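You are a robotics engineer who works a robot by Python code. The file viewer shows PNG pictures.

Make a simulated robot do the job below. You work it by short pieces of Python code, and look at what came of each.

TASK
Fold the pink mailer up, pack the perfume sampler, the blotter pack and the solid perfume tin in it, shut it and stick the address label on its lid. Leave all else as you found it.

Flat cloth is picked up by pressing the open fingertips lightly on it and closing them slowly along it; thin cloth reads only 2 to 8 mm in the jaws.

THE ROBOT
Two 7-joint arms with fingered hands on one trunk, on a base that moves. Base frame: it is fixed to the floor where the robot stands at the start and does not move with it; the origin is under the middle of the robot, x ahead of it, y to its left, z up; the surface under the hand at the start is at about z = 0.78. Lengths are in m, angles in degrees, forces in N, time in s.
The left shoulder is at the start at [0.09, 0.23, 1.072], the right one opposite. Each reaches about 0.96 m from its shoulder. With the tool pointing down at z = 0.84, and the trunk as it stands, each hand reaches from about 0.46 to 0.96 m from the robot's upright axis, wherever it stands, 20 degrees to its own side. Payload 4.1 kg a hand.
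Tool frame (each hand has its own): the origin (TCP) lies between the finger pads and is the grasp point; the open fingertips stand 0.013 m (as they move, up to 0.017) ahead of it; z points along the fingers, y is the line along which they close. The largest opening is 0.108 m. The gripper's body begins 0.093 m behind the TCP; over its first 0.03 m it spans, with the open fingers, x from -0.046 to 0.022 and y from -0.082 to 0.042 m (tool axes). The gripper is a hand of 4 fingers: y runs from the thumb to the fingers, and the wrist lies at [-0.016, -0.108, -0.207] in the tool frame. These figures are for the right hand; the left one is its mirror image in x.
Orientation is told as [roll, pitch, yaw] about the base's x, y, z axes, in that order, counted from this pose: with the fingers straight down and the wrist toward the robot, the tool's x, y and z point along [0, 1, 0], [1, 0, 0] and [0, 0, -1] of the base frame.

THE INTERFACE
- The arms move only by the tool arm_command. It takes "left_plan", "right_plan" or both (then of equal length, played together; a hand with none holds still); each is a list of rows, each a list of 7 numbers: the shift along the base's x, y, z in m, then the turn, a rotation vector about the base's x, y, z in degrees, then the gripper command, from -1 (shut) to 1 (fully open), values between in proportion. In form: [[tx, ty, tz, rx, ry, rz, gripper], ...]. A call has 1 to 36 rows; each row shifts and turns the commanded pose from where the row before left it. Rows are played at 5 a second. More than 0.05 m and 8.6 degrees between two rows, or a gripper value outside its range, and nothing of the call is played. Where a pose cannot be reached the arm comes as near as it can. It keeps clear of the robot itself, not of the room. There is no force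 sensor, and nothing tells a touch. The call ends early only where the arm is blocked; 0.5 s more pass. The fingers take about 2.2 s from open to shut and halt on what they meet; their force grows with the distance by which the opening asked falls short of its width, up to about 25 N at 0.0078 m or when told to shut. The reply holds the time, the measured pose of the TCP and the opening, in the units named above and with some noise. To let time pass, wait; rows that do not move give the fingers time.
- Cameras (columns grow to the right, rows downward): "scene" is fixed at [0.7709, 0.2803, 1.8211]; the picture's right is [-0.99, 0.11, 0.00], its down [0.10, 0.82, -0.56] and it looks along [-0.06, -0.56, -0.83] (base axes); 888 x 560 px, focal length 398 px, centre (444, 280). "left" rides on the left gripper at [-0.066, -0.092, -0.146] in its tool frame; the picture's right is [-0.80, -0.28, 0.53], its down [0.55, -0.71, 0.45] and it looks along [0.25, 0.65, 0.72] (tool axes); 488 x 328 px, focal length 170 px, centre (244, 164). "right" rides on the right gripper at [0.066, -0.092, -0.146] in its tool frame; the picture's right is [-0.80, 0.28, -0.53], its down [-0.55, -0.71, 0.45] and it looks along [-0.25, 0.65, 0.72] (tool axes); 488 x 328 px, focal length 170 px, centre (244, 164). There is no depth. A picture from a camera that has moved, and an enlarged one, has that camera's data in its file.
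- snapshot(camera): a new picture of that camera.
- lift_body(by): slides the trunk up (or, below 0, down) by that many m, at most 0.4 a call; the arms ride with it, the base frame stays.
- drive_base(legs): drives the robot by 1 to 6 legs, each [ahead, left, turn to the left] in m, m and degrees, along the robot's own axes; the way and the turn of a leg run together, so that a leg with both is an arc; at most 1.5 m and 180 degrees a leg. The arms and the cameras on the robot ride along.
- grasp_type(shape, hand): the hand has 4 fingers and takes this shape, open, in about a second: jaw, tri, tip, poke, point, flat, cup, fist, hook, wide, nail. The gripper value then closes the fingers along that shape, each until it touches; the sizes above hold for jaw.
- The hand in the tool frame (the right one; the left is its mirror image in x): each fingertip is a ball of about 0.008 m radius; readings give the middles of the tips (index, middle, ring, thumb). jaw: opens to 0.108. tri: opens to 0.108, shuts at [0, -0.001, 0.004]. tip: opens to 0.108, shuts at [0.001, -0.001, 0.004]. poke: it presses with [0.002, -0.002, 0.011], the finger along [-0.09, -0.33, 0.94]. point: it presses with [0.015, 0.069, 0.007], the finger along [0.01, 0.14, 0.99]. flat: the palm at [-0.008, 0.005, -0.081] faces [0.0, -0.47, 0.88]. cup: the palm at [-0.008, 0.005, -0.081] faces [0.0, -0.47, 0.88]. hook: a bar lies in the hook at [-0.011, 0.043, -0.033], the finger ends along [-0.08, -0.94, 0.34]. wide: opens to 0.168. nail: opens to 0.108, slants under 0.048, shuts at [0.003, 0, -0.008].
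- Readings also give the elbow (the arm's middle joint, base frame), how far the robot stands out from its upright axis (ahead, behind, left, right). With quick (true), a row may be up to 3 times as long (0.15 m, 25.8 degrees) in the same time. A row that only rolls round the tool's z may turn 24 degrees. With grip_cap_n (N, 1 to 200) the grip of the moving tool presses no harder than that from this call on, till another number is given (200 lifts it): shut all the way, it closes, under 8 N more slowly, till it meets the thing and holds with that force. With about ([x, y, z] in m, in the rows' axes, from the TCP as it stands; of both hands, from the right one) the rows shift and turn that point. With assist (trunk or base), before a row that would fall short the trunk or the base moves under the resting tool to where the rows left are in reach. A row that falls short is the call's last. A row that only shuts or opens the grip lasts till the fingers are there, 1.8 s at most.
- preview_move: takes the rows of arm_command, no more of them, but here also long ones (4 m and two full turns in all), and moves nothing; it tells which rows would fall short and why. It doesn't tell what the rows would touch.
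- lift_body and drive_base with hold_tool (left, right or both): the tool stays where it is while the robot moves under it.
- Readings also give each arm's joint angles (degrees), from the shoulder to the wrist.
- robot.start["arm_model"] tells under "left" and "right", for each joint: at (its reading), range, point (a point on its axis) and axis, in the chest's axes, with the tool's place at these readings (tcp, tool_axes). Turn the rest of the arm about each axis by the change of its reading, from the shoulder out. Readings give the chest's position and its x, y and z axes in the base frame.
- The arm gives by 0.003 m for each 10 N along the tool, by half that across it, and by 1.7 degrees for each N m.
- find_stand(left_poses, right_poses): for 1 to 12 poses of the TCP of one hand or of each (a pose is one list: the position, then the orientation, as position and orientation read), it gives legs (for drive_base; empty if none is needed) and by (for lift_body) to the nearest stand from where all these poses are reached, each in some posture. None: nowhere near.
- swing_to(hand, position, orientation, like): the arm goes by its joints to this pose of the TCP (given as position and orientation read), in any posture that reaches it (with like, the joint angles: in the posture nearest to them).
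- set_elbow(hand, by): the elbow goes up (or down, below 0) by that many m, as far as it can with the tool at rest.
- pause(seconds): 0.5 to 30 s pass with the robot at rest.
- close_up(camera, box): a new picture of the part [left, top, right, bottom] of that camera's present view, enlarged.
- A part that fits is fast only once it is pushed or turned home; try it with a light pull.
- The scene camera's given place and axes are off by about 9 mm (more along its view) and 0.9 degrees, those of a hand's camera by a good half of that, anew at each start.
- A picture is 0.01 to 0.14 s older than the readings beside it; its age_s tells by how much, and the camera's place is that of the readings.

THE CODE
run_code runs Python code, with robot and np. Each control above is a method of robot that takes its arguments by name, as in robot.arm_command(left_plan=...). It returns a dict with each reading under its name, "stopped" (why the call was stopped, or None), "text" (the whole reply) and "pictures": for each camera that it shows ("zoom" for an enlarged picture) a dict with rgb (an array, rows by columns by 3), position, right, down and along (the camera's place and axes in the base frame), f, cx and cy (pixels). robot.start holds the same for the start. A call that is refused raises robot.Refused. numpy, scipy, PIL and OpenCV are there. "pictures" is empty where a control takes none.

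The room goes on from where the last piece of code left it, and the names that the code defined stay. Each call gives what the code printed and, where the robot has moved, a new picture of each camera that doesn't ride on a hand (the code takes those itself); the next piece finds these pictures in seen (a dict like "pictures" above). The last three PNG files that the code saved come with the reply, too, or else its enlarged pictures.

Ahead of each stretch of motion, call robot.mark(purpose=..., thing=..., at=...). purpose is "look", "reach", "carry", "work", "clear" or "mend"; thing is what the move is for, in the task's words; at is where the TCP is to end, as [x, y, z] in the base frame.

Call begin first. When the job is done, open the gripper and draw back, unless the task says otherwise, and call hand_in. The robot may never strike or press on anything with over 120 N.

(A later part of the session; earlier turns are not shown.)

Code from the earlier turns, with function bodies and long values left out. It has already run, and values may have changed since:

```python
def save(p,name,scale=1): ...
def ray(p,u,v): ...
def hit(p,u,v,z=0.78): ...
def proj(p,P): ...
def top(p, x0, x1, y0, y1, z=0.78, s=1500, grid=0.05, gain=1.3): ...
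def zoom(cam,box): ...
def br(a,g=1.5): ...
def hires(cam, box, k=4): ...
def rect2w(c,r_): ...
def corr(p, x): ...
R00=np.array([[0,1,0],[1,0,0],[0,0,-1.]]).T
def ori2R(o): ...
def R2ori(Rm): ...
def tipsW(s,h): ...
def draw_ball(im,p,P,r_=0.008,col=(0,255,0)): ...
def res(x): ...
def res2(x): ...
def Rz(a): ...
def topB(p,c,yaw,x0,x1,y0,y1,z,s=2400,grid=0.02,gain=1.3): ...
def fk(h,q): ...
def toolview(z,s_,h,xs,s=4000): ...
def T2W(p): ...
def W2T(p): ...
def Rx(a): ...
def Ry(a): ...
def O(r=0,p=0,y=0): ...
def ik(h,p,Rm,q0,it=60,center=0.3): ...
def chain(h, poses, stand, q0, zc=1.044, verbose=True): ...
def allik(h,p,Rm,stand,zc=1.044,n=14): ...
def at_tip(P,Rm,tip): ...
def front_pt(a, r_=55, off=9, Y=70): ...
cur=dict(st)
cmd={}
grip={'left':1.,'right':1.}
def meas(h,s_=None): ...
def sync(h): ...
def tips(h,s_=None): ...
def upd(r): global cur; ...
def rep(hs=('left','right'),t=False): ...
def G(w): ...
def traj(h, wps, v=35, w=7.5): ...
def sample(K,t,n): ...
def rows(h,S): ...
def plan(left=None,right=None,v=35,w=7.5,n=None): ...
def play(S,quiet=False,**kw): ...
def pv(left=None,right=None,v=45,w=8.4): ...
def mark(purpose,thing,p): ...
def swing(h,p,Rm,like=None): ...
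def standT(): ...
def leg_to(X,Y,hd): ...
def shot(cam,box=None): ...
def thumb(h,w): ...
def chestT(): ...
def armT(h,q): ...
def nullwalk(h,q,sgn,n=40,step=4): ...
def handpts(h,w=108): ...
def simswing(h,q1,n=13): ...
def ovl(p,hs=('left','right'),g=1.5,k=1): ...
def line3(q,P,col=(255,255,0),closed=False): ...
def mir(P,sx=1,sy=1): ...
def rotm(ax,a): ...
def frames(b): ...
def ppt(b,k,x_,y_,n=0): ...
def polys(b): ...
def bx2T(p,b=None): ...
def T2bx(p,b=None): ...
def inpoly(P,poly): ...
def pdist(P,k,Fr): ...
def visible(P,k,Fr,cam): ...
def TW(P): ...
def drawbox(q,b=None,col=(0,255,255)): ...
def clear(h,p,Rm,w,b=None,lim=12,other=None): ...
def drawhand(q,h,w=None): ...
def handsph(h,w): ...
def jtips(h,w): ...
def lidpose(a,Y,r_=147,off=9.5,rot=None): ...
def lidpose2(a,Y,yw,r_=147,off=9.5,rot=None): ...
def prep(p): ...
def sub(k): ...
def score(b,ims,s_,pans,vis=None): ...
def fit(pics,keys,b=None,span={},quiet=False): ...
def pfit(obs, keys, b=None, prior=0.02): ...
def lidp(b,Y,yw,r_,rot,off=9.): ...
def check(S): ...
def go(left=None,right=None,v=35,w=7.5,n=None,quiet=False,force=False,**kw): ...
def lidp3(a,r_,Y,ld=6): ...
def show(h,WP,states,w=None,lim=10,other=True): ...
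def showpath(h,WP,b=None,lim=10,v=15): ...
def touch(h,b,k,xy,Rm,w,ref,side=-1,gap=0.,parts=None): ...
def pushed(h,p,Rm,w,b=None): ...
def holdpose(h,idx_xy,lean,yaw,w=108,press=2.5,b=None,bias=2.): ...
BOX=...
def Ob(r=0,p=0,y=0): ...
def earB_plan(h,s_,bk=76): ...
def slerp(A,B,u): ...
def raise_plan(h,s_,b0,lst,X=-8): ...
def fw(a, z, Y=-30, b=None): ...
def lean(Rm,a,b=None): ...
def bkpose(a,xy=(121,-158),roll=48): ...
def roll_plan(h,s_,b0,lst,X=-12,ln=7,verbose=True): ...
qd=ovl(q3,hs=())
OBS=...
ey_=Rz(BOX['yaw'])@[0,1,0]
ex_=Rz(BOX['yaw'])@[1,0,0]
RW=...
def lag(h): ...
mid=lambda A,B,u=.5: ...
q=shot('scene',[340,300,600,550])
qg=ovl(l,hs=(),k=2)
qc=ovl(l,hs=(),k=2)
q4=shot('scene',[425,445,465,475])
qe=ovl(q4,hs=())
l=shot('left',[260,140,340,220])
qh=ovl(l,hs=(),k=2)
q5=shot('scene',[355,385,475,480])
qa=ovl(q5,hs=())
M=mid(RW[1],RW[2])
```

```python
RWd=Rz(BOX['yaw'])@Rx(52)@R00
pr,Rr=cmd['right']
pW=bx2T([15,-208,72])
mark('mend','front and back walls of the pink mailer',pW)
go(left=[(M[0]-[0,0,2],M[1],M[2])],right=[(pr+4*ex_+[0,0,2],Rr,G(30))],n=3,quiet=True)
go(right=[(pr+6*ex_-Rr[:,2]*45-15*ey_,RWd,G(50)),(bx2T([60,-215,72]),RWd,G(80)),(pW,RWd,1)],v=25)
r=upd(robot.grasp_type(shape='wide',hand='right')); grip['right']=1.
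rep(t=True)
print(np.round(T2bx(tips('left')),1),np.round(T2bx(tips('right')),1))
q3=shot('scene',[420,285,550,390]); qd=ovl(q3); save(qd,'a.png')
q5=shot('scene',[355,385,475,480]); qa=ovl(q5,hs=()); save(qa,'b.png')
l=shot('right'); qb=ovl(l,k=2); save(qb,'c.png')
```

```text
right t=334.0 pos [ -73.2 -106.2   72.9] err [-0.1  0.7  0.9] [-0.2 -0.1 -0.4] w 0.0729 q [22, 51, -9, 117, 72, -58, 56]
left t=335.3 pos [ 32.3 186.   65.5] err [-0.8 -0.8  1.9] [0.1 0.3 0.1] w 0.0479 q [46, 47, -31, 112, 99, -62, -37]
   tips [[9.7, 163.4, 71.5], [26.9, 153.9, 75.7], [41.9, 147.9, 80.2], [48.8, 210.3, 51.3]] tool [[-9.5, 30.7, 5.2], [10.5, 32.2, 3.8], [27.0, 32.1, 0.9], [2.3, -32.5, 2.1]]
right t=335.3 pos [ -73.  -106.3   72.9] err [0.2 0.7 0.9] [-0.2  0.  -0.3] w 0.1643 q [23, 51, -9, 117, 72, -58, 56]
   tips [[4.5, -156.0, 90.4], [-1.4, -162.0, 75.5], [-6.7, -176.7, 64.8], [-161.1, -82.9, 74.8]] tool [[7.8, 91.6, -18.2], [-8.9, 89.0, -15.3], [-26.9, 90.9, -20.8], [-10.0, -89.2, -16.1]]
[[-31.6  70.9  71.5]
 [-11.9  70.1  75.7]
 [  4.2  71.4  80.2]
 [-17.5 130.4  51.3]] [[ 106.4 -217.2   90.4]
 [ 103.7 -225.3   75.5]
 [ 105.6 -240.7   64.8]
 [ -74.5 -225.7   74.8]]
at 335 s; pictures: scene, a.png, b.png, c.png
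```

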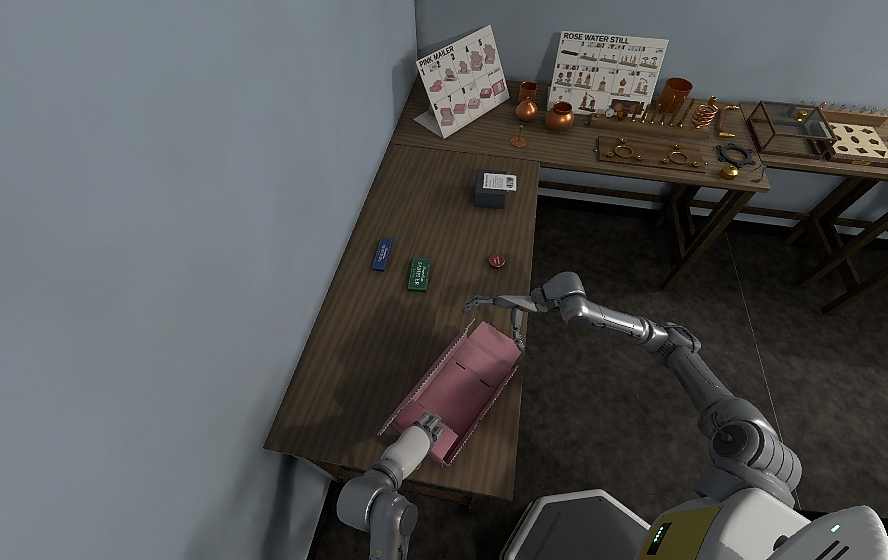

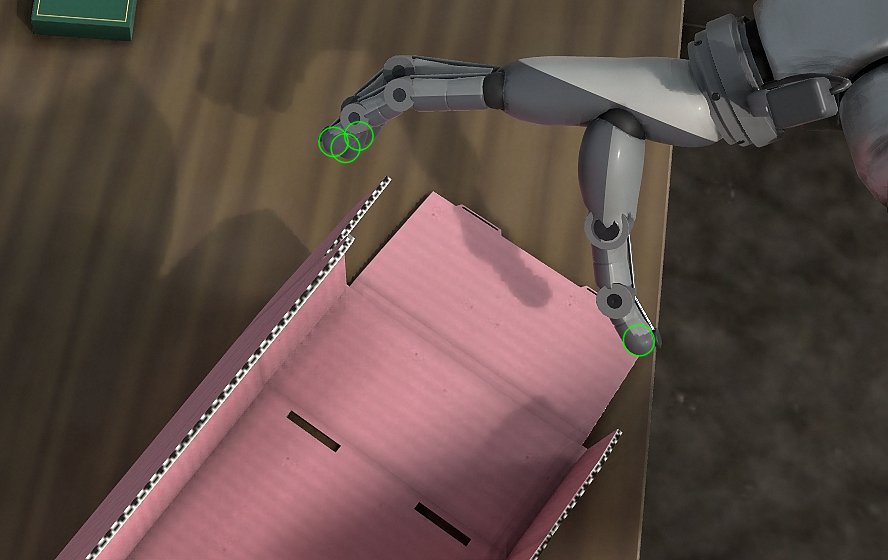

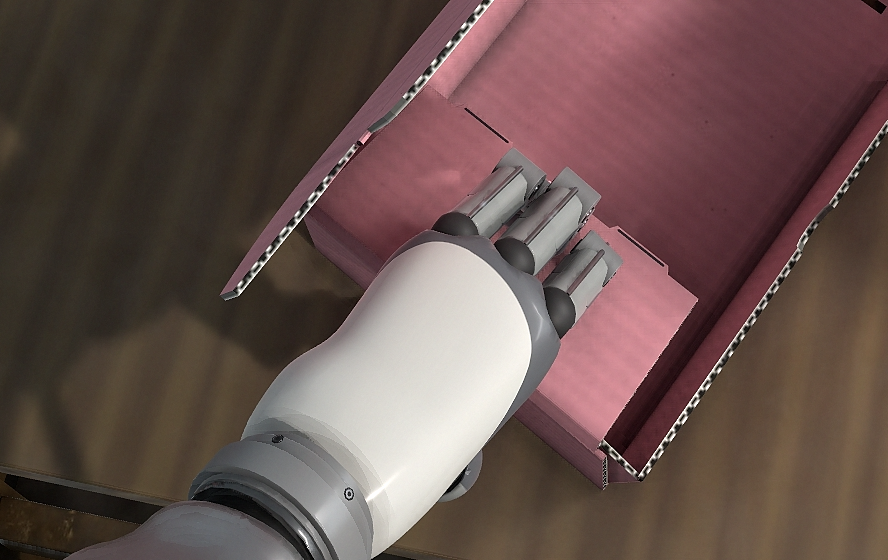

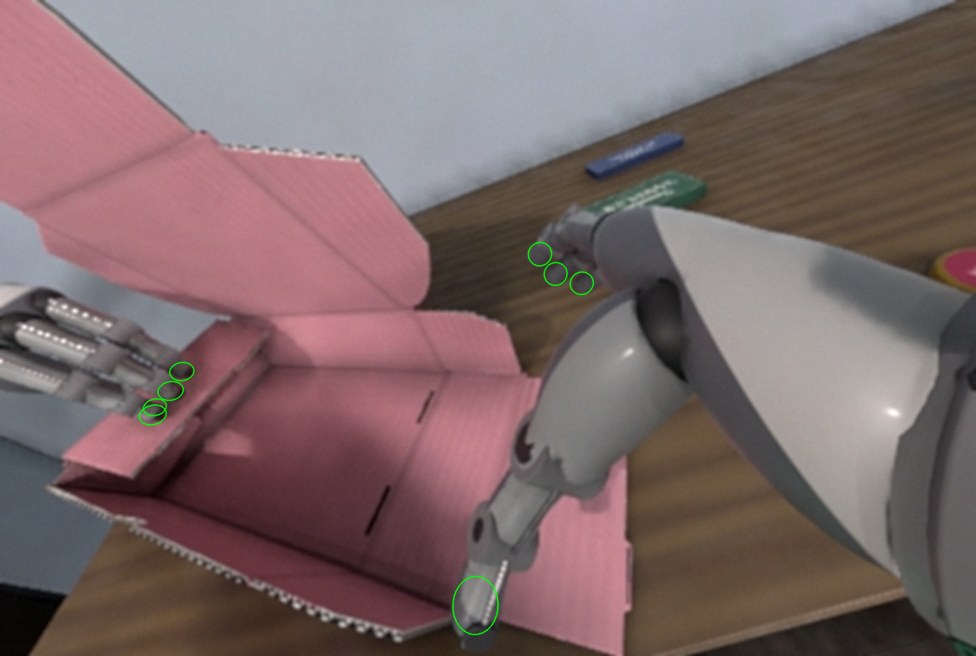

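```python
OBS=[(qd,'innerR',(70.4,-267.3),(434,191)),(qd,'wingR',(268.2,-171.2),(388,179)),(qd,'earFR',(-129.2,-189.5),(619,432)),
(qa,'wingL',(268.2,171.2),(235,293)),(qa,'wingL',(213,171.2),(222,294)),(qa,'innerL',(70.4,267.3),(428,87)),(qa,'innerL',(-70.4,267.3),(698,298)),(qa,'sideL',(-78,192),(606,459)),(qa,'sideL',(-78,124),(604,486)),(qa,'front',(-147,118),(641,479)),(qa,'innerL',(-73.6,198.3),(600,443)),
(qb,'earBR',(129.2,-189.5),(507,324)),(qb,'earBR',(81.5,-188),(519,373)),(qb,'back',(147.5,-118),(417,311)),(qb,'base',(76,-120.5),(446,372)),(qb,'earFR',(-129.2,-189.5),(398,638)),(qb,'front',(-147,118),(52,487)),(qb,'innerL',(-70.4,267.3),(135,477)),(qb,'innerL',(70.4,267.3),(270,333)),(qb,'wingR',(268.2,-171.2),(359,158)),(qb,'wingR',(213,-171.2),(429,244)),(qb,'innerR',(70.4,-267.3),(628,395))]
BOX.update(pfit(OBS[:-1],['x','y','yaw','front','back','lid','sideL','stripL','innerL','earBR','earFR'],dict(BOX,back=85,stripL=20,innerL=88)))
ey_=Rz(BOX['yaw'])@[0,1,0]; ex_=Rz(BOX['yaw'])@[1,0,0]
TWd=np.array(cur['right_fingertips'])*1000
def tipclear(p,Rm,T_,b=None):
    Fr=frames(b or BOX); P=p+T_@Rm.T
    return {k:np.round(pdist(P,k,Fr)-8).astype(int).tolist() for k in('earFR','earBR','wingR','sideR')}
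for Y,z,X in[(-175,45,-2),(-165,36,-3),(-152,28,-3)]:
    p=bx2T([X,Y,z]); print(np.round(T2bx(p+TWd@RWd.T)).tolist(),tipclear(p,RWd,TWd))
```

```text
{'x': 5.7, 'y': 85.4, 'yaw': -26.4, 'front': 76.8, 'back': 84.7, 'lid': 22.7, 'sideL': 90.4, 'stripL': 25.8, 'innerL': 77.6, 'earBR': 0.9, 'earFR': -2.1} res mm [2.5 0.6 1.4 0.6 1.3 0.6 1.5 0.1 2.1 1.2 0.5 1.4 1.3 2.6 3.3 2.8 2.9 1.
 2.6 1.1 0.5]
[[90.0, -185.0, 62.0], [87.0, -193.0, 47.0], [89.0, -208.0, 37.0], [-91.0, -194.0, 47.0]] {'earFR': [169, 164, 164, -4], 'earBR': [3, -1, 12, 161], 'wingR': [43, 58, 77, 168], 'sideR': [56, 41, 34, 42]}
[[89.0, -175.0, 53.0], [86.0, -183.0, 38.0], [88.0, -198.0, 28.0], [-92.0, -184.0, 38.0]] {'earFR': [166, 160, 161, -5], 'earBR': [0, -2, 5, 161], 'wingR': [41, 57, 75, 170], 'sideR': [47, 32, 23, 33]}
[[89.0, -162.0, 45.0], [86.0, -170.0, 30.0], [88.0, -185.0, 20.0], [-92.0, -171.0, 30.0]] {'earFR': [164, 158, 159, -2], 'earBR': [0, -1, 2, 161], 'wingR': [38, 54, 72, 172], 'sideR': [39, 24, 15, 26]}
at 335 s; pictures: none, as the robot has not moved
```

```python
def Rw(psi,roll=52): return Rz(BOX['yaw']+psi)@Rx(roll)@R00
WW=[(bx2T([8,-196,52]),Rw(12),1.),(bx2T([6,-178,37]),Rw(12),1.),(bx2T([-12,-178,36]),Rw(12),1.,9),(bx2T([-13,-152,31]),Rw(0),1.,12)]
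for w_ in WW: print(np.round(T2bx(w_[0]+TWd@w_[1].T)).tolist(),tipclear(w_[0],w_[1],TWd))
mark('reach','front and back walls of the pink mailer',WW[-1][0])
go(right=WW,v=18,w=5)
print(np.round(T2bx(tips('right')),1))
q3=shot('scene',[420,285,550,390]); qd=ovl(q3); save(qd,'a.png')
l=shot('right'); qb=ovl(l,k=2); save(qb,'c.png')
```

```text
[[100.0, -186.0, 69.0], [99.0, -195.0, 54.0], [104.0, -209.0, 44.0], [-75.0, -233.0, 54.0]] {'earFR': [181, 177, 180, 38], 'earBR': [15, 11, 23, 152], 'wingR': [45, 58, 77, 162], 'sideR': [65, 51, 46, 60]}
[[98.0, -168.0, 54.0], [97.0, -177.0, 39.0], [102.0, -191.0, 29.0], [-77.0, -215.0, 39.0]] {'earFR': [175, 171, 174, 19], 'earBR': [8, 9, 15, 149], 'wingR': [39, 54, 73, 164], 'sideR': [51, 36, 30, 38]}
[[80.0, -168.0, 53.0], [79.0, -177.0, 38.0], [84.0, -191.0, 28.0], [-95.0, -215.0, 38.0]] {'earFR': [157, 153, 156, 18], 'earBR': [-8, -9, -2, 166], 'wingR': [35, 52, 70, 180], 'sideR': [46, 31, 21, 40]}
[[79.0, -162.0, 48.0], [76.0, -170.0, 33.0], [78.0, -185.0, 23.0], [-102.0, -171.0, 33.0]] {'earFR': [155, 149, 150, 7], 'earBR': [-7, -6, -8, 171], 'wingR': [35, 51, 69, 180], 'sideR': [41, 26, 16, 34]}
right t=337.6 pos [-75.5 -46.2  32.3] err [-1.9 -1.3  1.3] [-0.   0.2  0.6] w 0.1674 q [19, 46, -15, 122, 61, -57, 60]
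[[  76.7 -162.3   49.7]
 [  76.9 -173.9   37.2]
 [  78.2 -188.1   25.5]
 [-105.1 -174.8   34.3]]
at 338 s; pictures: scene, a.png, c.png
```

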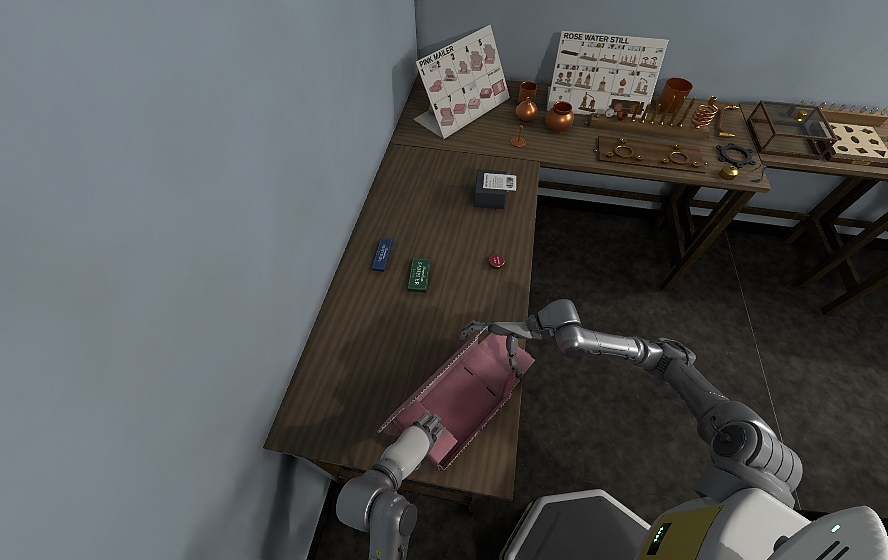

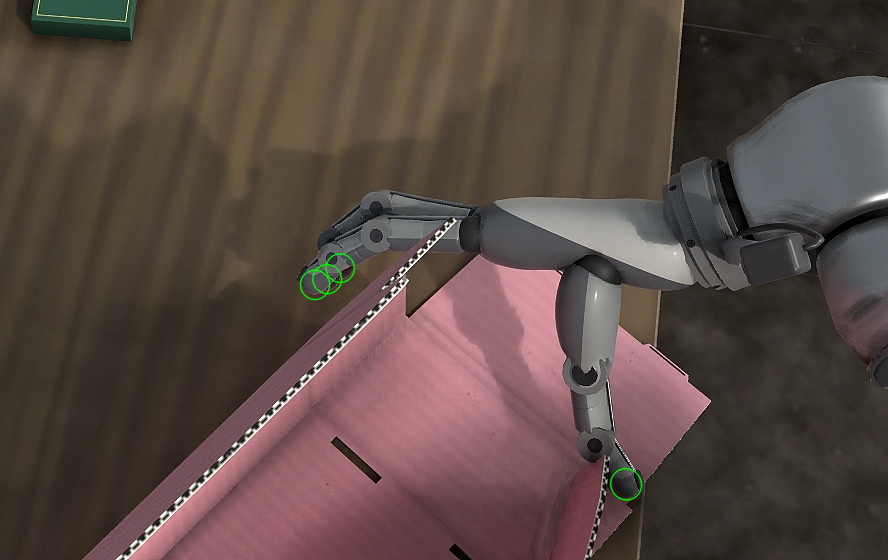

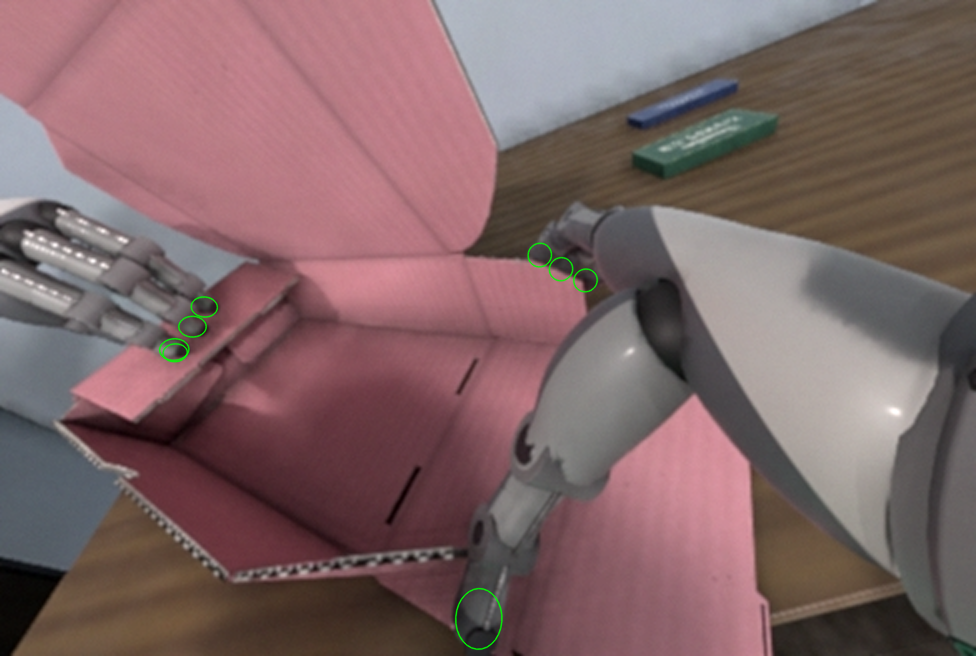

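```python
q=shot('scene',[360,300,560,490]); qa=ovl(q); save(qa,'a.png')
l=shot('left'); qc=ovl(l,k=2); save(qc,'b.png')
q5=shot('scene',[355,385,475,480]); qf=ovl(q5,hs=()); save(qf,'c.png')
```

```text
at 338 s; pictures: a.png, b.png, c.png
```

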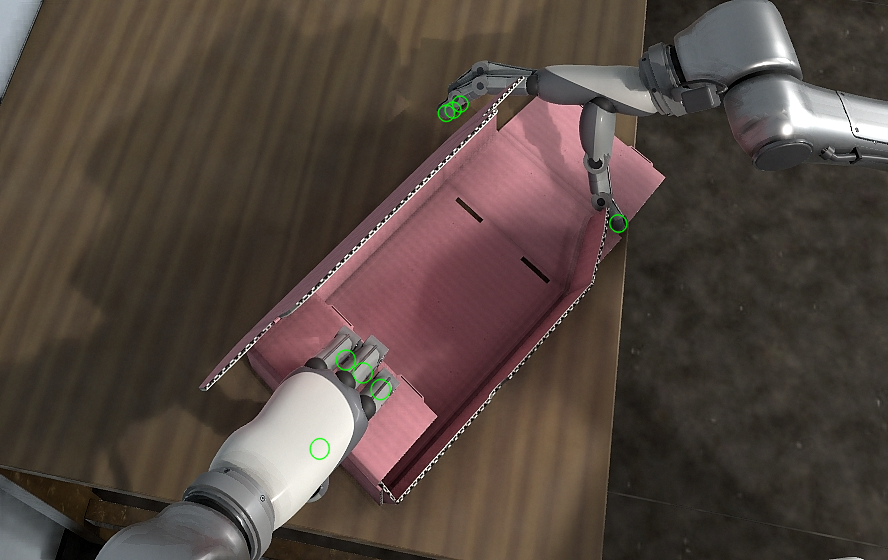

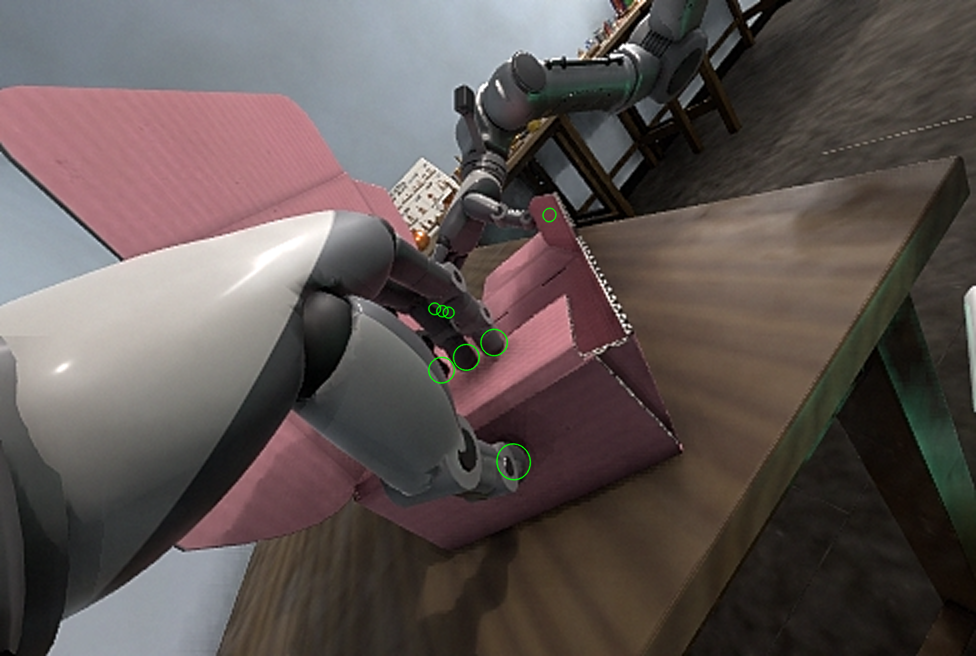

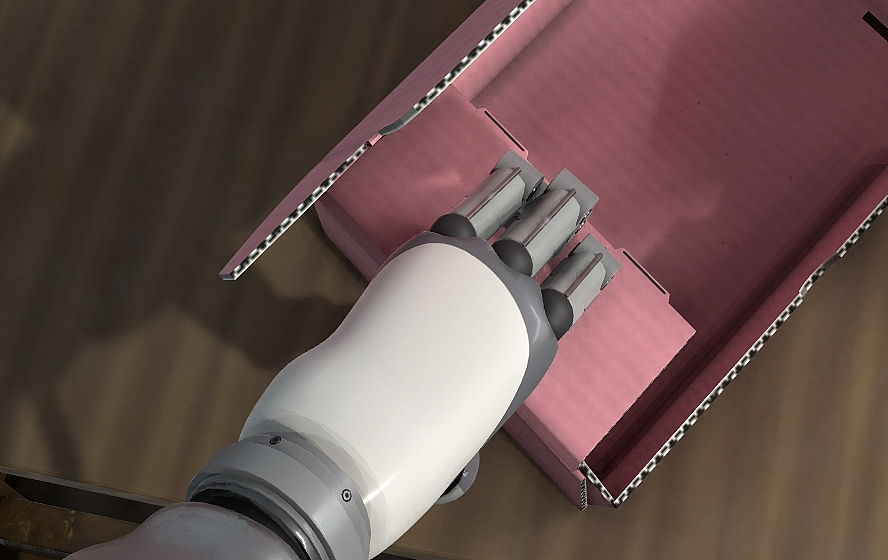

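```python
OBS=[(qd,'innerR',(-70.4,-267.3),(711,402)),(qd,'wingR',(268.2,-171.2),(454,220)),(qd,'earFR',(-129.2,-189.5),(608,457)),(qd,'sideR',(78,-192),(409,318)),(qa,'front',(-147,-118),(594,282)),
(qf,'wingL',(268.2,171.2),(232,277)),(qf,'wingL',(213,171.2),(221,275)),(qf,'innerL',(70.4,267.3),(455,84)),(qf,'innerL',(-70.4,267.3),(696,330)),(qf,'sideL',(-78,192),(585,481)),(qf,'sideL',(-78,124),(583,508)),(qf,'front',(-147,118),(616,503)),(qf,'innerL',(-73.6,198.3),(580,464)),
(qb,'back',(147.5,-118),(466,255)),(qb,'base',(76,-120.5),(490,338)),(qb,'front',(-147,-118),(230,578)),(qb,'front',(-147,118),(58,424)),(qb,'innerL',(-70.4,267.3),(136,421)),(qb,'innerL',(70.4,267.3),(298,277)),(qb,'earBR',(81.5,-188),(585,343)),(qc,'sideL',(-78,124),(680,451)),(qc,'front',(-147,118),(631,333)),(qc,'innerL',(-70.4,267.3),(567,295))]
BOX.update(pfit(OBS,['x','y','yaw','front','back','lid','sideL','stripL','innerL','earBR','earFR'],dict(BOX,yaw=-33,earFR=35)))
ey_=Rz(BOX['yaw'])@[0,1,0]; ex_=Rz(BOX['yaw'])@[1,0,0]
print(np.round(T2bx(tips('left')),1),np.round(T2bx(tips('right')),1),np.round(T2bx(cmd['right'][0])))
print(tipclear(*meas('right'),np.array(cur['right_fingertips'])*1000))
```

```text
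{'x': -4.5, 'y': 94.5, 'yaw': -33.2, 'front': 76.5, 'back': 84.2, 'lid': 24.5, 'sideL': 91.2, 'stripL': 23.3, 'innerL': 77.1, 'earBR': 0.1, 'earFR': 25.6} res mm [1.7 0.4 1.  3.6 2.5 0.5 1.  1.2 1.  0.2 2.4 2.9 0.6 0.3 6.2 2.  1.8 1.2
 1.8 3.3 4.4 1.3 1.2]
[[-25.5  67.6  73.3]
 [ -7.   69.   77. ]
 [  8.8  72.2  81.6]
 [-18.9 129.7  51.1]] [[ 108.9 -154.1   49.7]
 [ 110.5 -165.6   37.2]
 [ 113.5 -179.5   25.5]
 [ -70.1 -188.    34.3]] [  19. -154.   31.]
{'earFR': [155, 152, 153, 9], 'earBR': [19, 22, 26, 140], 'wingR': [38, 54, 71, 153], 'sideR': [51, 42, 36, 27]}
at 338 s; pictures: none, as the robot has not moved
```

```python
Gw=lambda w: w/84-1
pH=bx2T([5,-166,42])
mark('work','front and back walls of the pink mailer',pH)
go(right=[(bx2T([10,-160,37]),Rw(2),Gw(145)),(pH,Rw(0),Gw(118))],v=4,w=3,grip_cap_n=10)
UP,US=roll_plan('left','L',dict(BOX,back=86,lid=24),[(89.5,80,22,52,54,130.8),(89.5,56,24,53,58,130.8)],X=-8)
go(left=UP,v=12,w=5)
print(cur['right_grip_width'],np.round(T2bx(tips('left')),1),np.round(T2bx(tips('right')),1))
q=shot('scene',[360,300,560,490]); qa=ovl(q); save(drawbox(ovl(q),dict(BOX,front=90,back=86,lid=22,stripL=40,innerL=16)),'a.png')
l=shot('left'); qc=ovl(l,k=2); save(qc,'b.png')
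l=shot('right'); qb=ovl(l,k=2); save(qb,'c.png')
```

```text
right t=339.3 pos [-92.6 -45.9  41.2] err [-1.3  1.2 -0.8] [-0.  -0.2  0.1] w 0.1454 q [15, 44, -13, 129, 51, -60, 70]
80 pit -33 w 57 [-16. 102.  79.] thumb/earFL 1, thumb/sideL 1, thumb/stripL 7, index/innerL 0
56 pit -47 w 59 [-15. 108.  90.] thumb/earFL 3, thumb/sideL 1, thumb/stripL 4, index/innerL 0
left t=341.9 pos [ 41.9 193.   92. ] err [0.  0.1 2. ] [0.1 0.1 0.2] w 0.0598 q [40, 40, -17, 97, 125, -69, -63]
0.1155 [[-26.7  79.1 114.6]
 [ -9.2  80.1 117.7]
 [  9.4  82.5 122.7]
 [ -8.1 131.9  62.8]] [[  67.6 -158.7   46.6]
 [  66.9 -170.3   31.9]
 [  62.9 -182.6   19.8]
 [ -58.  -169.1   35. ]]
at 342 s; pictures: scene, a.png, b.png, c.png
```

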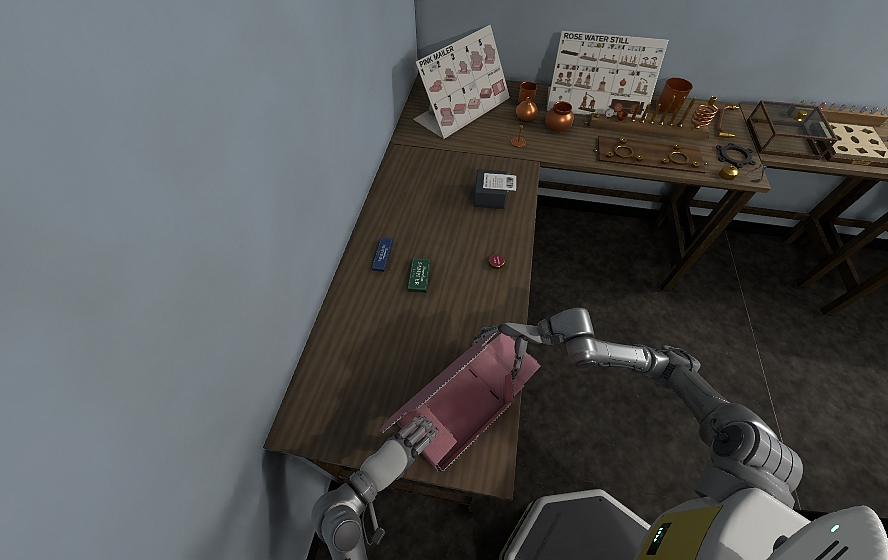

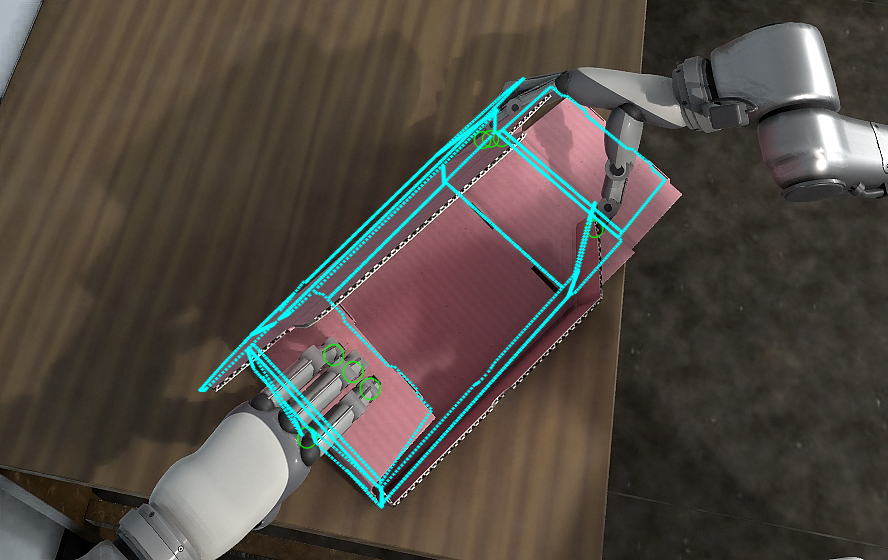

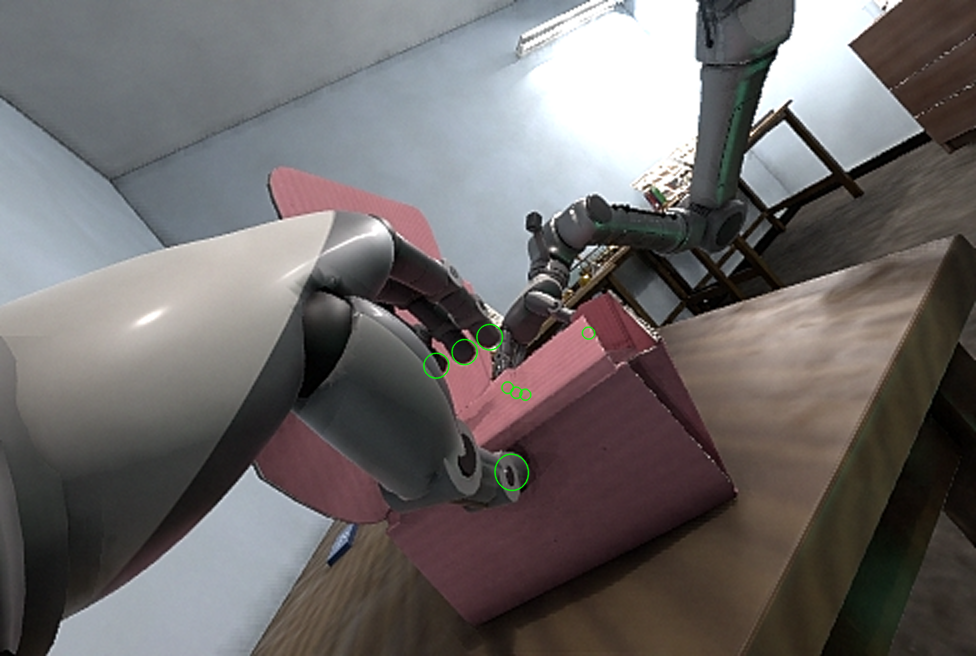

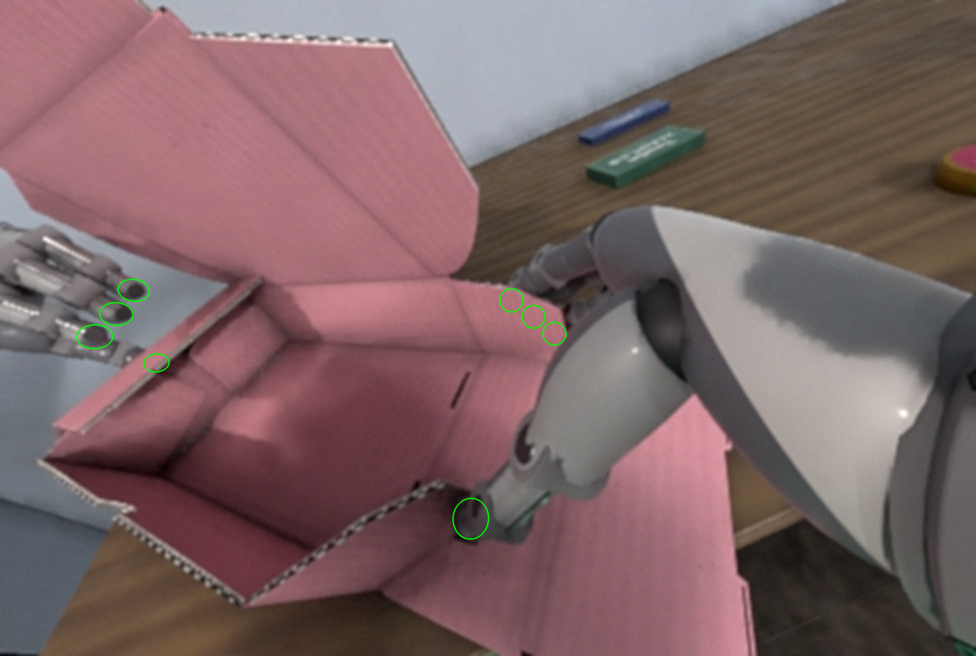

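```python
q3=shot('scene',[440,310,560,420]); qd=ovl(q3); save(qd,'a.png')
q5=shot('scene',[365,390,475,480]); qf=ovl(q5,hs=()); save(qf,'b.png')
```

```text
at 342 s; pictures: a.png, b.png
```

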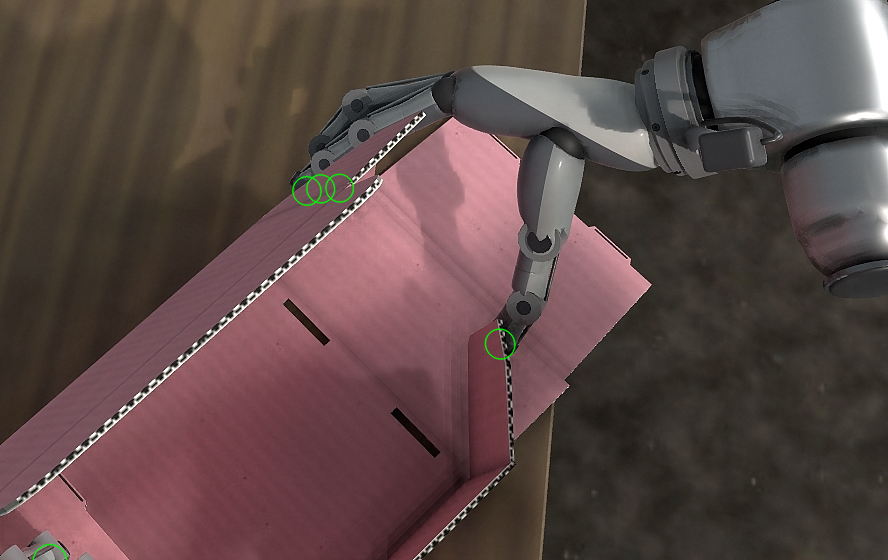

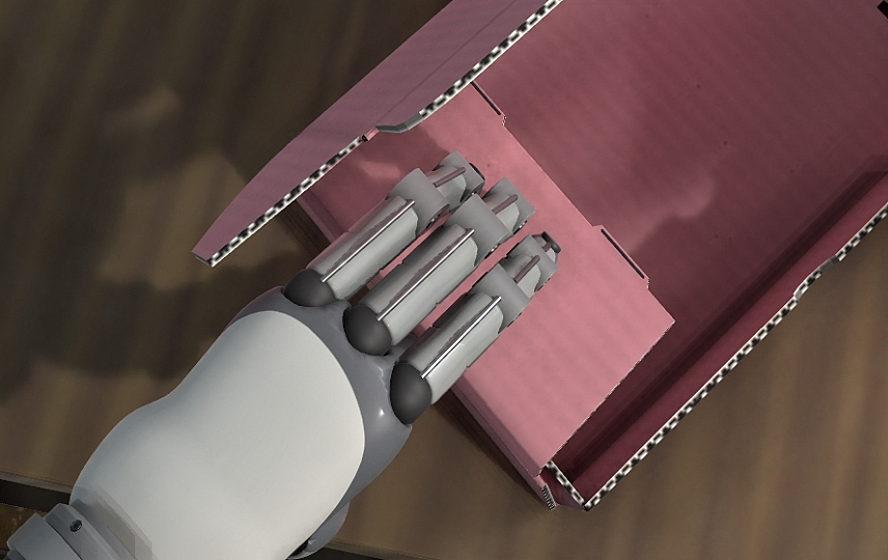

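```python
OBS=[(qd,'innerR',(-70.4,-267.3),(652,285)),(qd,'innerR',(70.4,-267.3),(453,118)),(qd,'wingR',(268.2,-171.2),(423,116)),(qd,'earFR',(-129.2,-189.5),(501,321)),(qd,'sideR',(-78,-192),(568,385)),(qd,'front',(-147,-118),(513,462)),
(qf,'wingL',(268.2,171.2),(213,263)),(qf,'wingL',(213,171.2),(194,252)),(qf,'innerL',(-70.4,267.3),(675,321)),(qf,'sideL',(-78,192),(542,487)),(qf,'sideL',(-78,124),(554,507)),(qf,'front',(-147,118),(586,508)),(qf,'innerL',(-73.6,198.3),(543,467)),
(qb,'back',(147.5,-118),(456,280)),(qb,'base',(76,-120.5),(485,350)),(qb,'front',(-147,-118),(246,603)),(qb,'front',(-147,118),(41,461)),(qb,'innerL',(-70.4,267.3),(84,432)),(qb,'innerL',(70.4,267.3),(261,279)),(qb,'earBR',(129.2,-189.5),(563,306)),(qb,'wingR',(268.2,-171.2),(394,42)),(qb,'wingR',(213,-171.2),(477,190)),(qc,'sideL',(-78,124),(736,493)),(qc,'front',(-147,118),(660,343)),(qc,'sideL',(-78,192),(627,364))]
BOX.update(pfit(OBS,['x','y','yaw','front','back','lid','sideL','stripL','innerL','earBR','earFR'],dict(BOX,yaw=-35,earFR=50,back=90)))
ey_=Rz(BOX['yaw'])@[0,1,0]; ex_=Rz(BOX['yaw'])@[1,0,0]
print(np.round(T2bx(tips('left')),1),np.round(T2bx(tips('right')),1),np.round(T2bx(cmd['right'][0])))
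print(np.round(np.array(cur['right_fingertips'])*1000))
```

```text
{'x': -10.1, 'y': 96.0, 'yaw': -36.4, 'front': 75.5, 'back': 88.6, 'lid': 22.3, 'sideL': 87.1, 'stripL': 29.2, 'innerL': 54.9, 'earBR': 5.4, 'earFR': 45.3} res mm [1.9 3.8 1.8 0.6 2.  1.7 1.8 2.4 0.7 1.5 2.6 2.3 1.9 3.9 2.7 2.5 1.1 1.7
 4.7 0.1 1.8 1.4 5.2 0.4 0.5]
[[-25.6  79.7 114.6]
 [ -8.1  81.6 117.7]
 [ 10.2  85.  122.7]
 [ -9.9 133.4  62.8]] [[  81.6 -152.5   46.6]
 [  81.6 -164.2   31.9]
 [  78.3 -176.6   19.8]
 [ -43.2 -169.9   35. ]] [  20. -163.   42.]
[[  8.  64.   2.]
 [-10.  64.   2.]
 [-27.  60.  -0.]
 [ -7. -61.   1.]]
at 342 s; pictures: none, as the robot has not moved
```

```python
UP,US=roll_plan('left','L',dict(BOX,back=88,lid=23),[(88.5,76,28,52,54,131.5)],X=-10)
WW=[(bx2T([6,-158,34]),Rw(0),1.),(bx2T([-2,-145,31]),Rw(0),1.),(bx2T([-3,-97,30]),Rw(0),1.,10)]
for w_ in WW: print(np.round(T2bx(w_[0]+TWd@w_[1].T)).tolist())
mark('reach','front and back walls of the pink mailer',WW[-1][0])
go(left=UP,right=WW[:2],v=10,w=4,grip_cap_n=15,n=6)
print(cur['right_grip_width'])
go(right=WW[2:],v=10)
print(cur['right_grip_width'],np.round(T2bx(tips('left')),1),np.round(T2bx(tips('right')),1))
q3=shot('scene',[440,310,560,420]); qd=ovl(q3); save(drawbox(ovl(q3)),'a.png')
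q5=shot('scene',[365,390,475,480]); qf=ovl(q5,hs=()); save(drawbox(ovl(q5,hs=())),'b.png')
l=shot('right'); qb=ovl(l,k=2); save(qb,'c.png')
```

```text
76 pit -36 w 58 [-18. 103.  81.] thumb/earFL 1, thumb/sideL 1, thumb/stripL 7, index/innerL 0
[[98.0, -168.0, 51.0], [95.0, -176.0, 36.0], [97.0, -191.0, 26.0], [-83.0, -177.0, 36.0]]
[[90.0, -155.0, 48.0], [87.0, -163.0, 33.0], [89.0, -178.0, 23.0], [-91.0, -164.0, 33.0]]
[[89.0, -107.0, 47.0], [86.0, -115.0, 32.0], [88.0, -130.0, 22.0], [-92.0, -116.0, 32.0]]
left t=343.9 pos [ 37.8 190.6  82.4] err [0.9 0.9 1.6] [0.3 0.1 0.2] w 0.0584 q [44, 42, -22, 99, 118, -71, -58]
right t=343.9 pos [-98.3 -18.5  31.2] err [-0.5  1.   0.2] [0.1 0.1 0. ] w 0.1635 q [12, 40, -16, 133, 41, -62, 75]
0.1635
right t=345.4 pos [-70.2  19.7  30.6] err [-0.1  0.1  0.6] [0.1 0.  0.1] w 0.1679 q [16, 34, -21, 132, 34, -66, 78]
0.1679 [[-28.   72.2 100.5]
 [-10.6  73.  103.2]
 [  7.2  74.2 109.5]
 [-10.9 135.7  57.9]] [[  87.4 -106.    49. ]
 [  88.7 -117.8   34.5]
 [  87.3 -131.5   23.5]
 [ -94.  -117.4   32.9]]
at 345 s; pictures: scene, a.png, b.png, c.png
```

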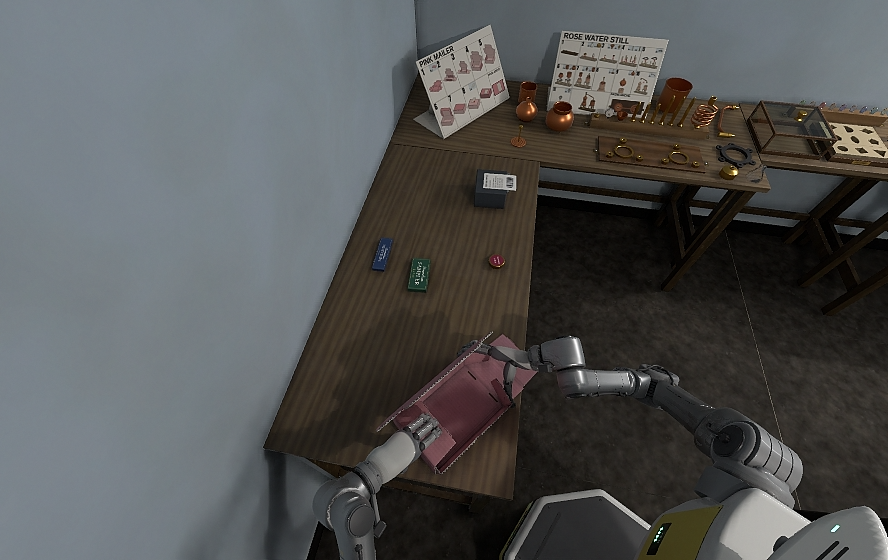

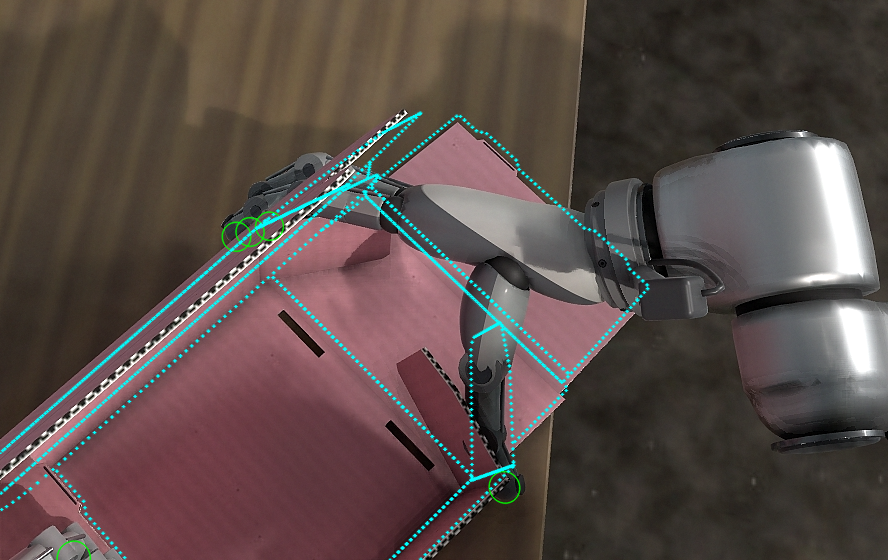

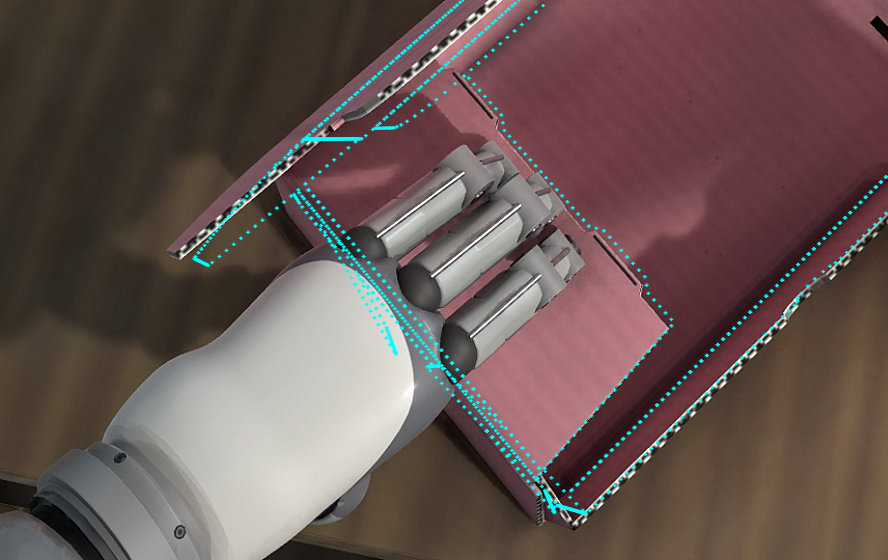

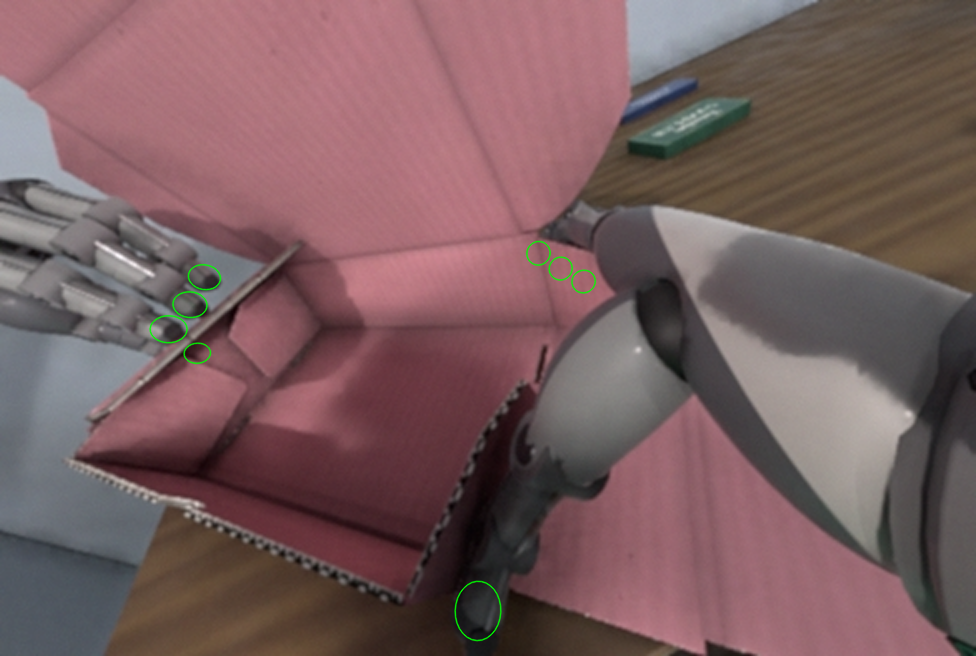

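```python
q6=shot('scene',[490,385,530,420]); qg=ovl(q6); save(qg,'a.png')
save(qd,'b.png'); save(qf,'c.png')
```

```text
at 345 s; pictures: a.png, b.png, c.png
```

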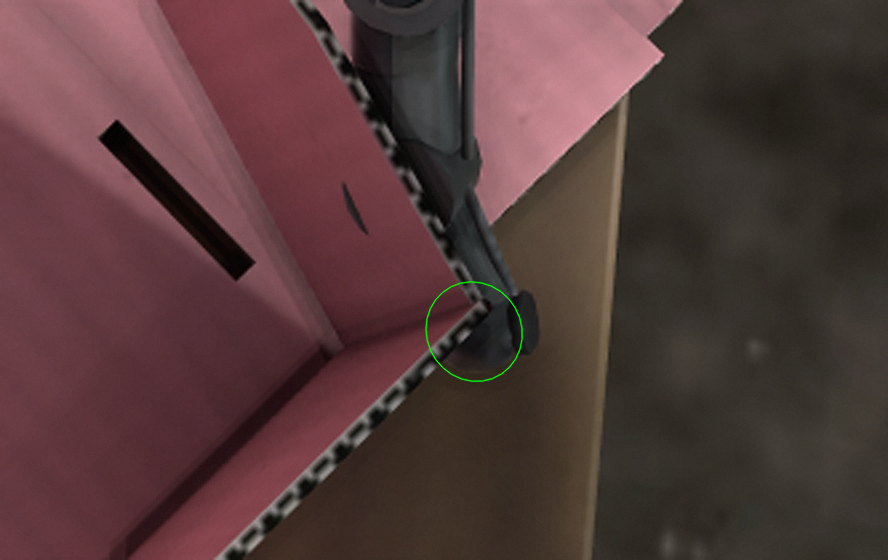

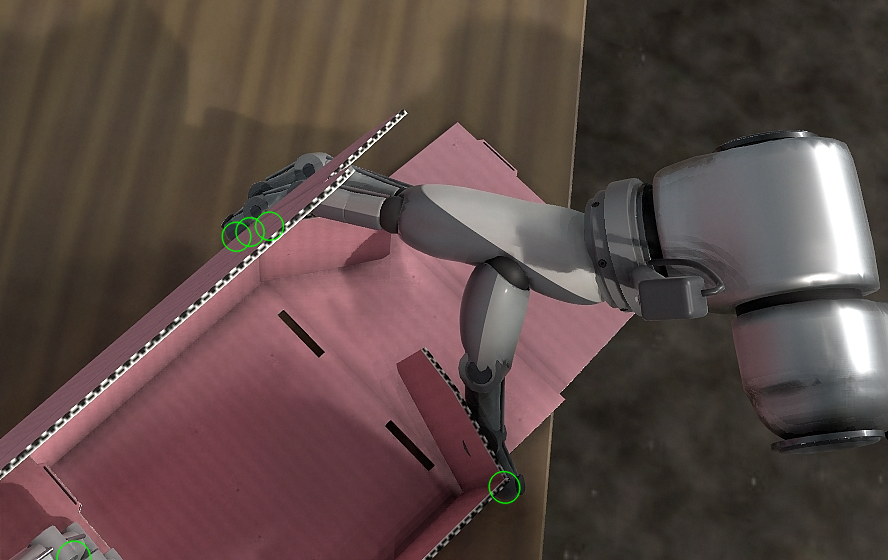

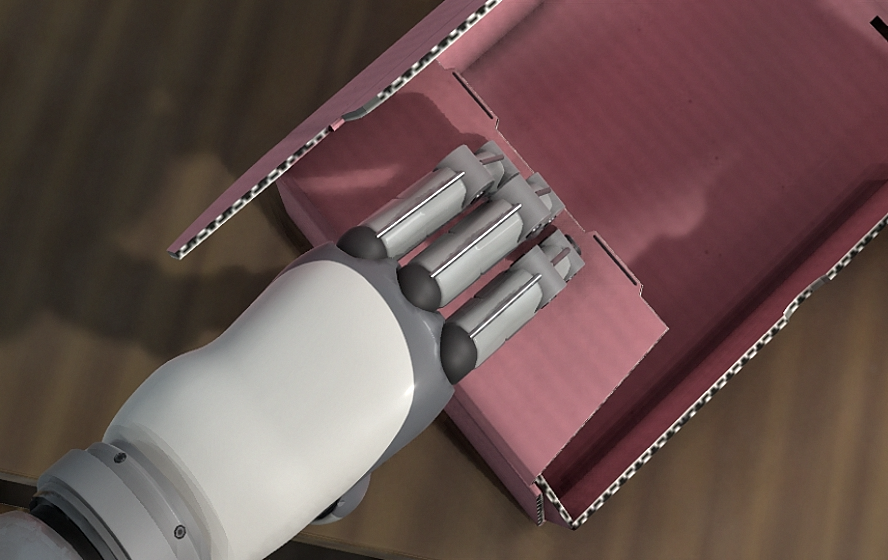

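```python
OBS=[(qd,'innerR',(70.4,-267.3),(458,123)),(qd,'wingR',(268.2,-171.2),(405,112)),(qd,'earFR',(-129.2,-189.5),(425,350)),(qg,'sideR',(-78,-192),(663,55)),(qg,'front',(-147,-118),(485,305)),(qg,'base',(-76,-120.5),(335,345)),(qd,'earBR',(81.5,-188),(390,256)),
(qf,'wingL',(268.2,171.2),(179,257)),(qf,'wingL',(213,171.2),(168,249)),(qf,'innerL',(-70.4,267.3),(669,328)),(qf,'sideL',(-78,192),(540,496)),(qf,'sideL',(-78,124),(540,523)),(qf,'front',(-147,118),(574,526)),(qf,'innerL',(-73.6,198.3),(538,478)),(qf,'innerL',(70.4,267.3),(438,63)),
(qb,'back',(147.5,-118),(540,232)),(qb,'base',(76,-120.5),(556,326)),(qb,'front',(-147,-118),(404,600)),(qb,'front',(-147,118),(69,460)),(qb,'innerL',(-70.4,267.3),(90,417)),(qb,'innerL',(70.4,267.3),(298,243)),(qb,'base',(76,120.5),(323,327)),(qb,'earFR',(-129.2,-189.5),(523,384))]
BOX.update(pfit(OBS,['x','y','yaw','front','back','lid','sideL','stripL','innerL','earBR','earFR'],dict(BOX,earFR=75,earBR=30)))
ey_=Rz(BOX['yaw'])@[0,1,0]; ex_=Rz(BOX['yaw'])@[1,0,0]
print(np.round(T2bx(tips('left')),1),np.round(T2bx(tips('right')),1),np.round(T2bx(cmd['right'][0])))
print(np.round(np.array(cur['right_fingertips'])*1000))
```

```text
{'x': -10.0, 'y': 103.8, 'yaw': -36.8, 'front': 77.0, 'back': 80.9, 'lid': 28.6, 'sideL': 90.8, 'stripL': 17.1, 'innerL': 53.6, 'earBR': 31.6, 'earFR': 77.4} res mm [ 3.2  1.2  1.4  3.7  1.4  6.5  0.8  0.5  2.   3.2  3.9  5.9  2.7  3.7
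  8.8  1.5  3.6  2.5  1.6 10.5  4.4  2.1  1.8]
[[-23.9  65.7 100.5]
 [ -6.5  66.6 103.2]
 [ 11.4  67.9 109.5]
 [ -7.2 129.3  57.9]] [[  92.7 -111.8   49. ]
 [  94.1 -123.6   34.5]
 [  92.7 -137.3   23.5]
 [ -88.6 -124.3   32.9]] [   2. -103.   30.]
[[  9.  90. -19.]
 [-10.  92. -19.]
 [-27.  90. -23.]
 [-11. -91. -17.]]
at 345 s; pictures: none, as the robot has not moved
```

```python
bb=pfit(OBS,['x','y','yaw','z','rx','ry','front','back','lid','sideL','stripL','innerL','earBR','earFR'],dict(BOX))
l=shot('left'); qc=ovl(l,k=2); save(drawbox(ovl(l,k=2),bb),'a.png')
save(drawbox(dict(qb,rgb=qb['rgb'].copy()),bb),'b.png')
```

```text
{'x': -9.5, 'y': 103.5, 'yaw': -36.9, 'z': 0.7, 'rx': 0.1, 'ry': -0.9, 'front': 77.4, 'back': 81.8, 'lid': 26.3, 'sideL': 91.0, 'stripL': 16.1, 'innerL': 54.9, 'earBR': 31.8, 'earFR': 77.4} res mm [2.4 1.  1.5 3.6 1.6 5.9 0.7 0.3 1.9 4.2 4.3 5.1 2.8 4.2 8.3 2.6 3.7 2.4
 1.1 9.4 5.6 1.9 1.6]
at 345 s; pictures: a.png, b.png
```

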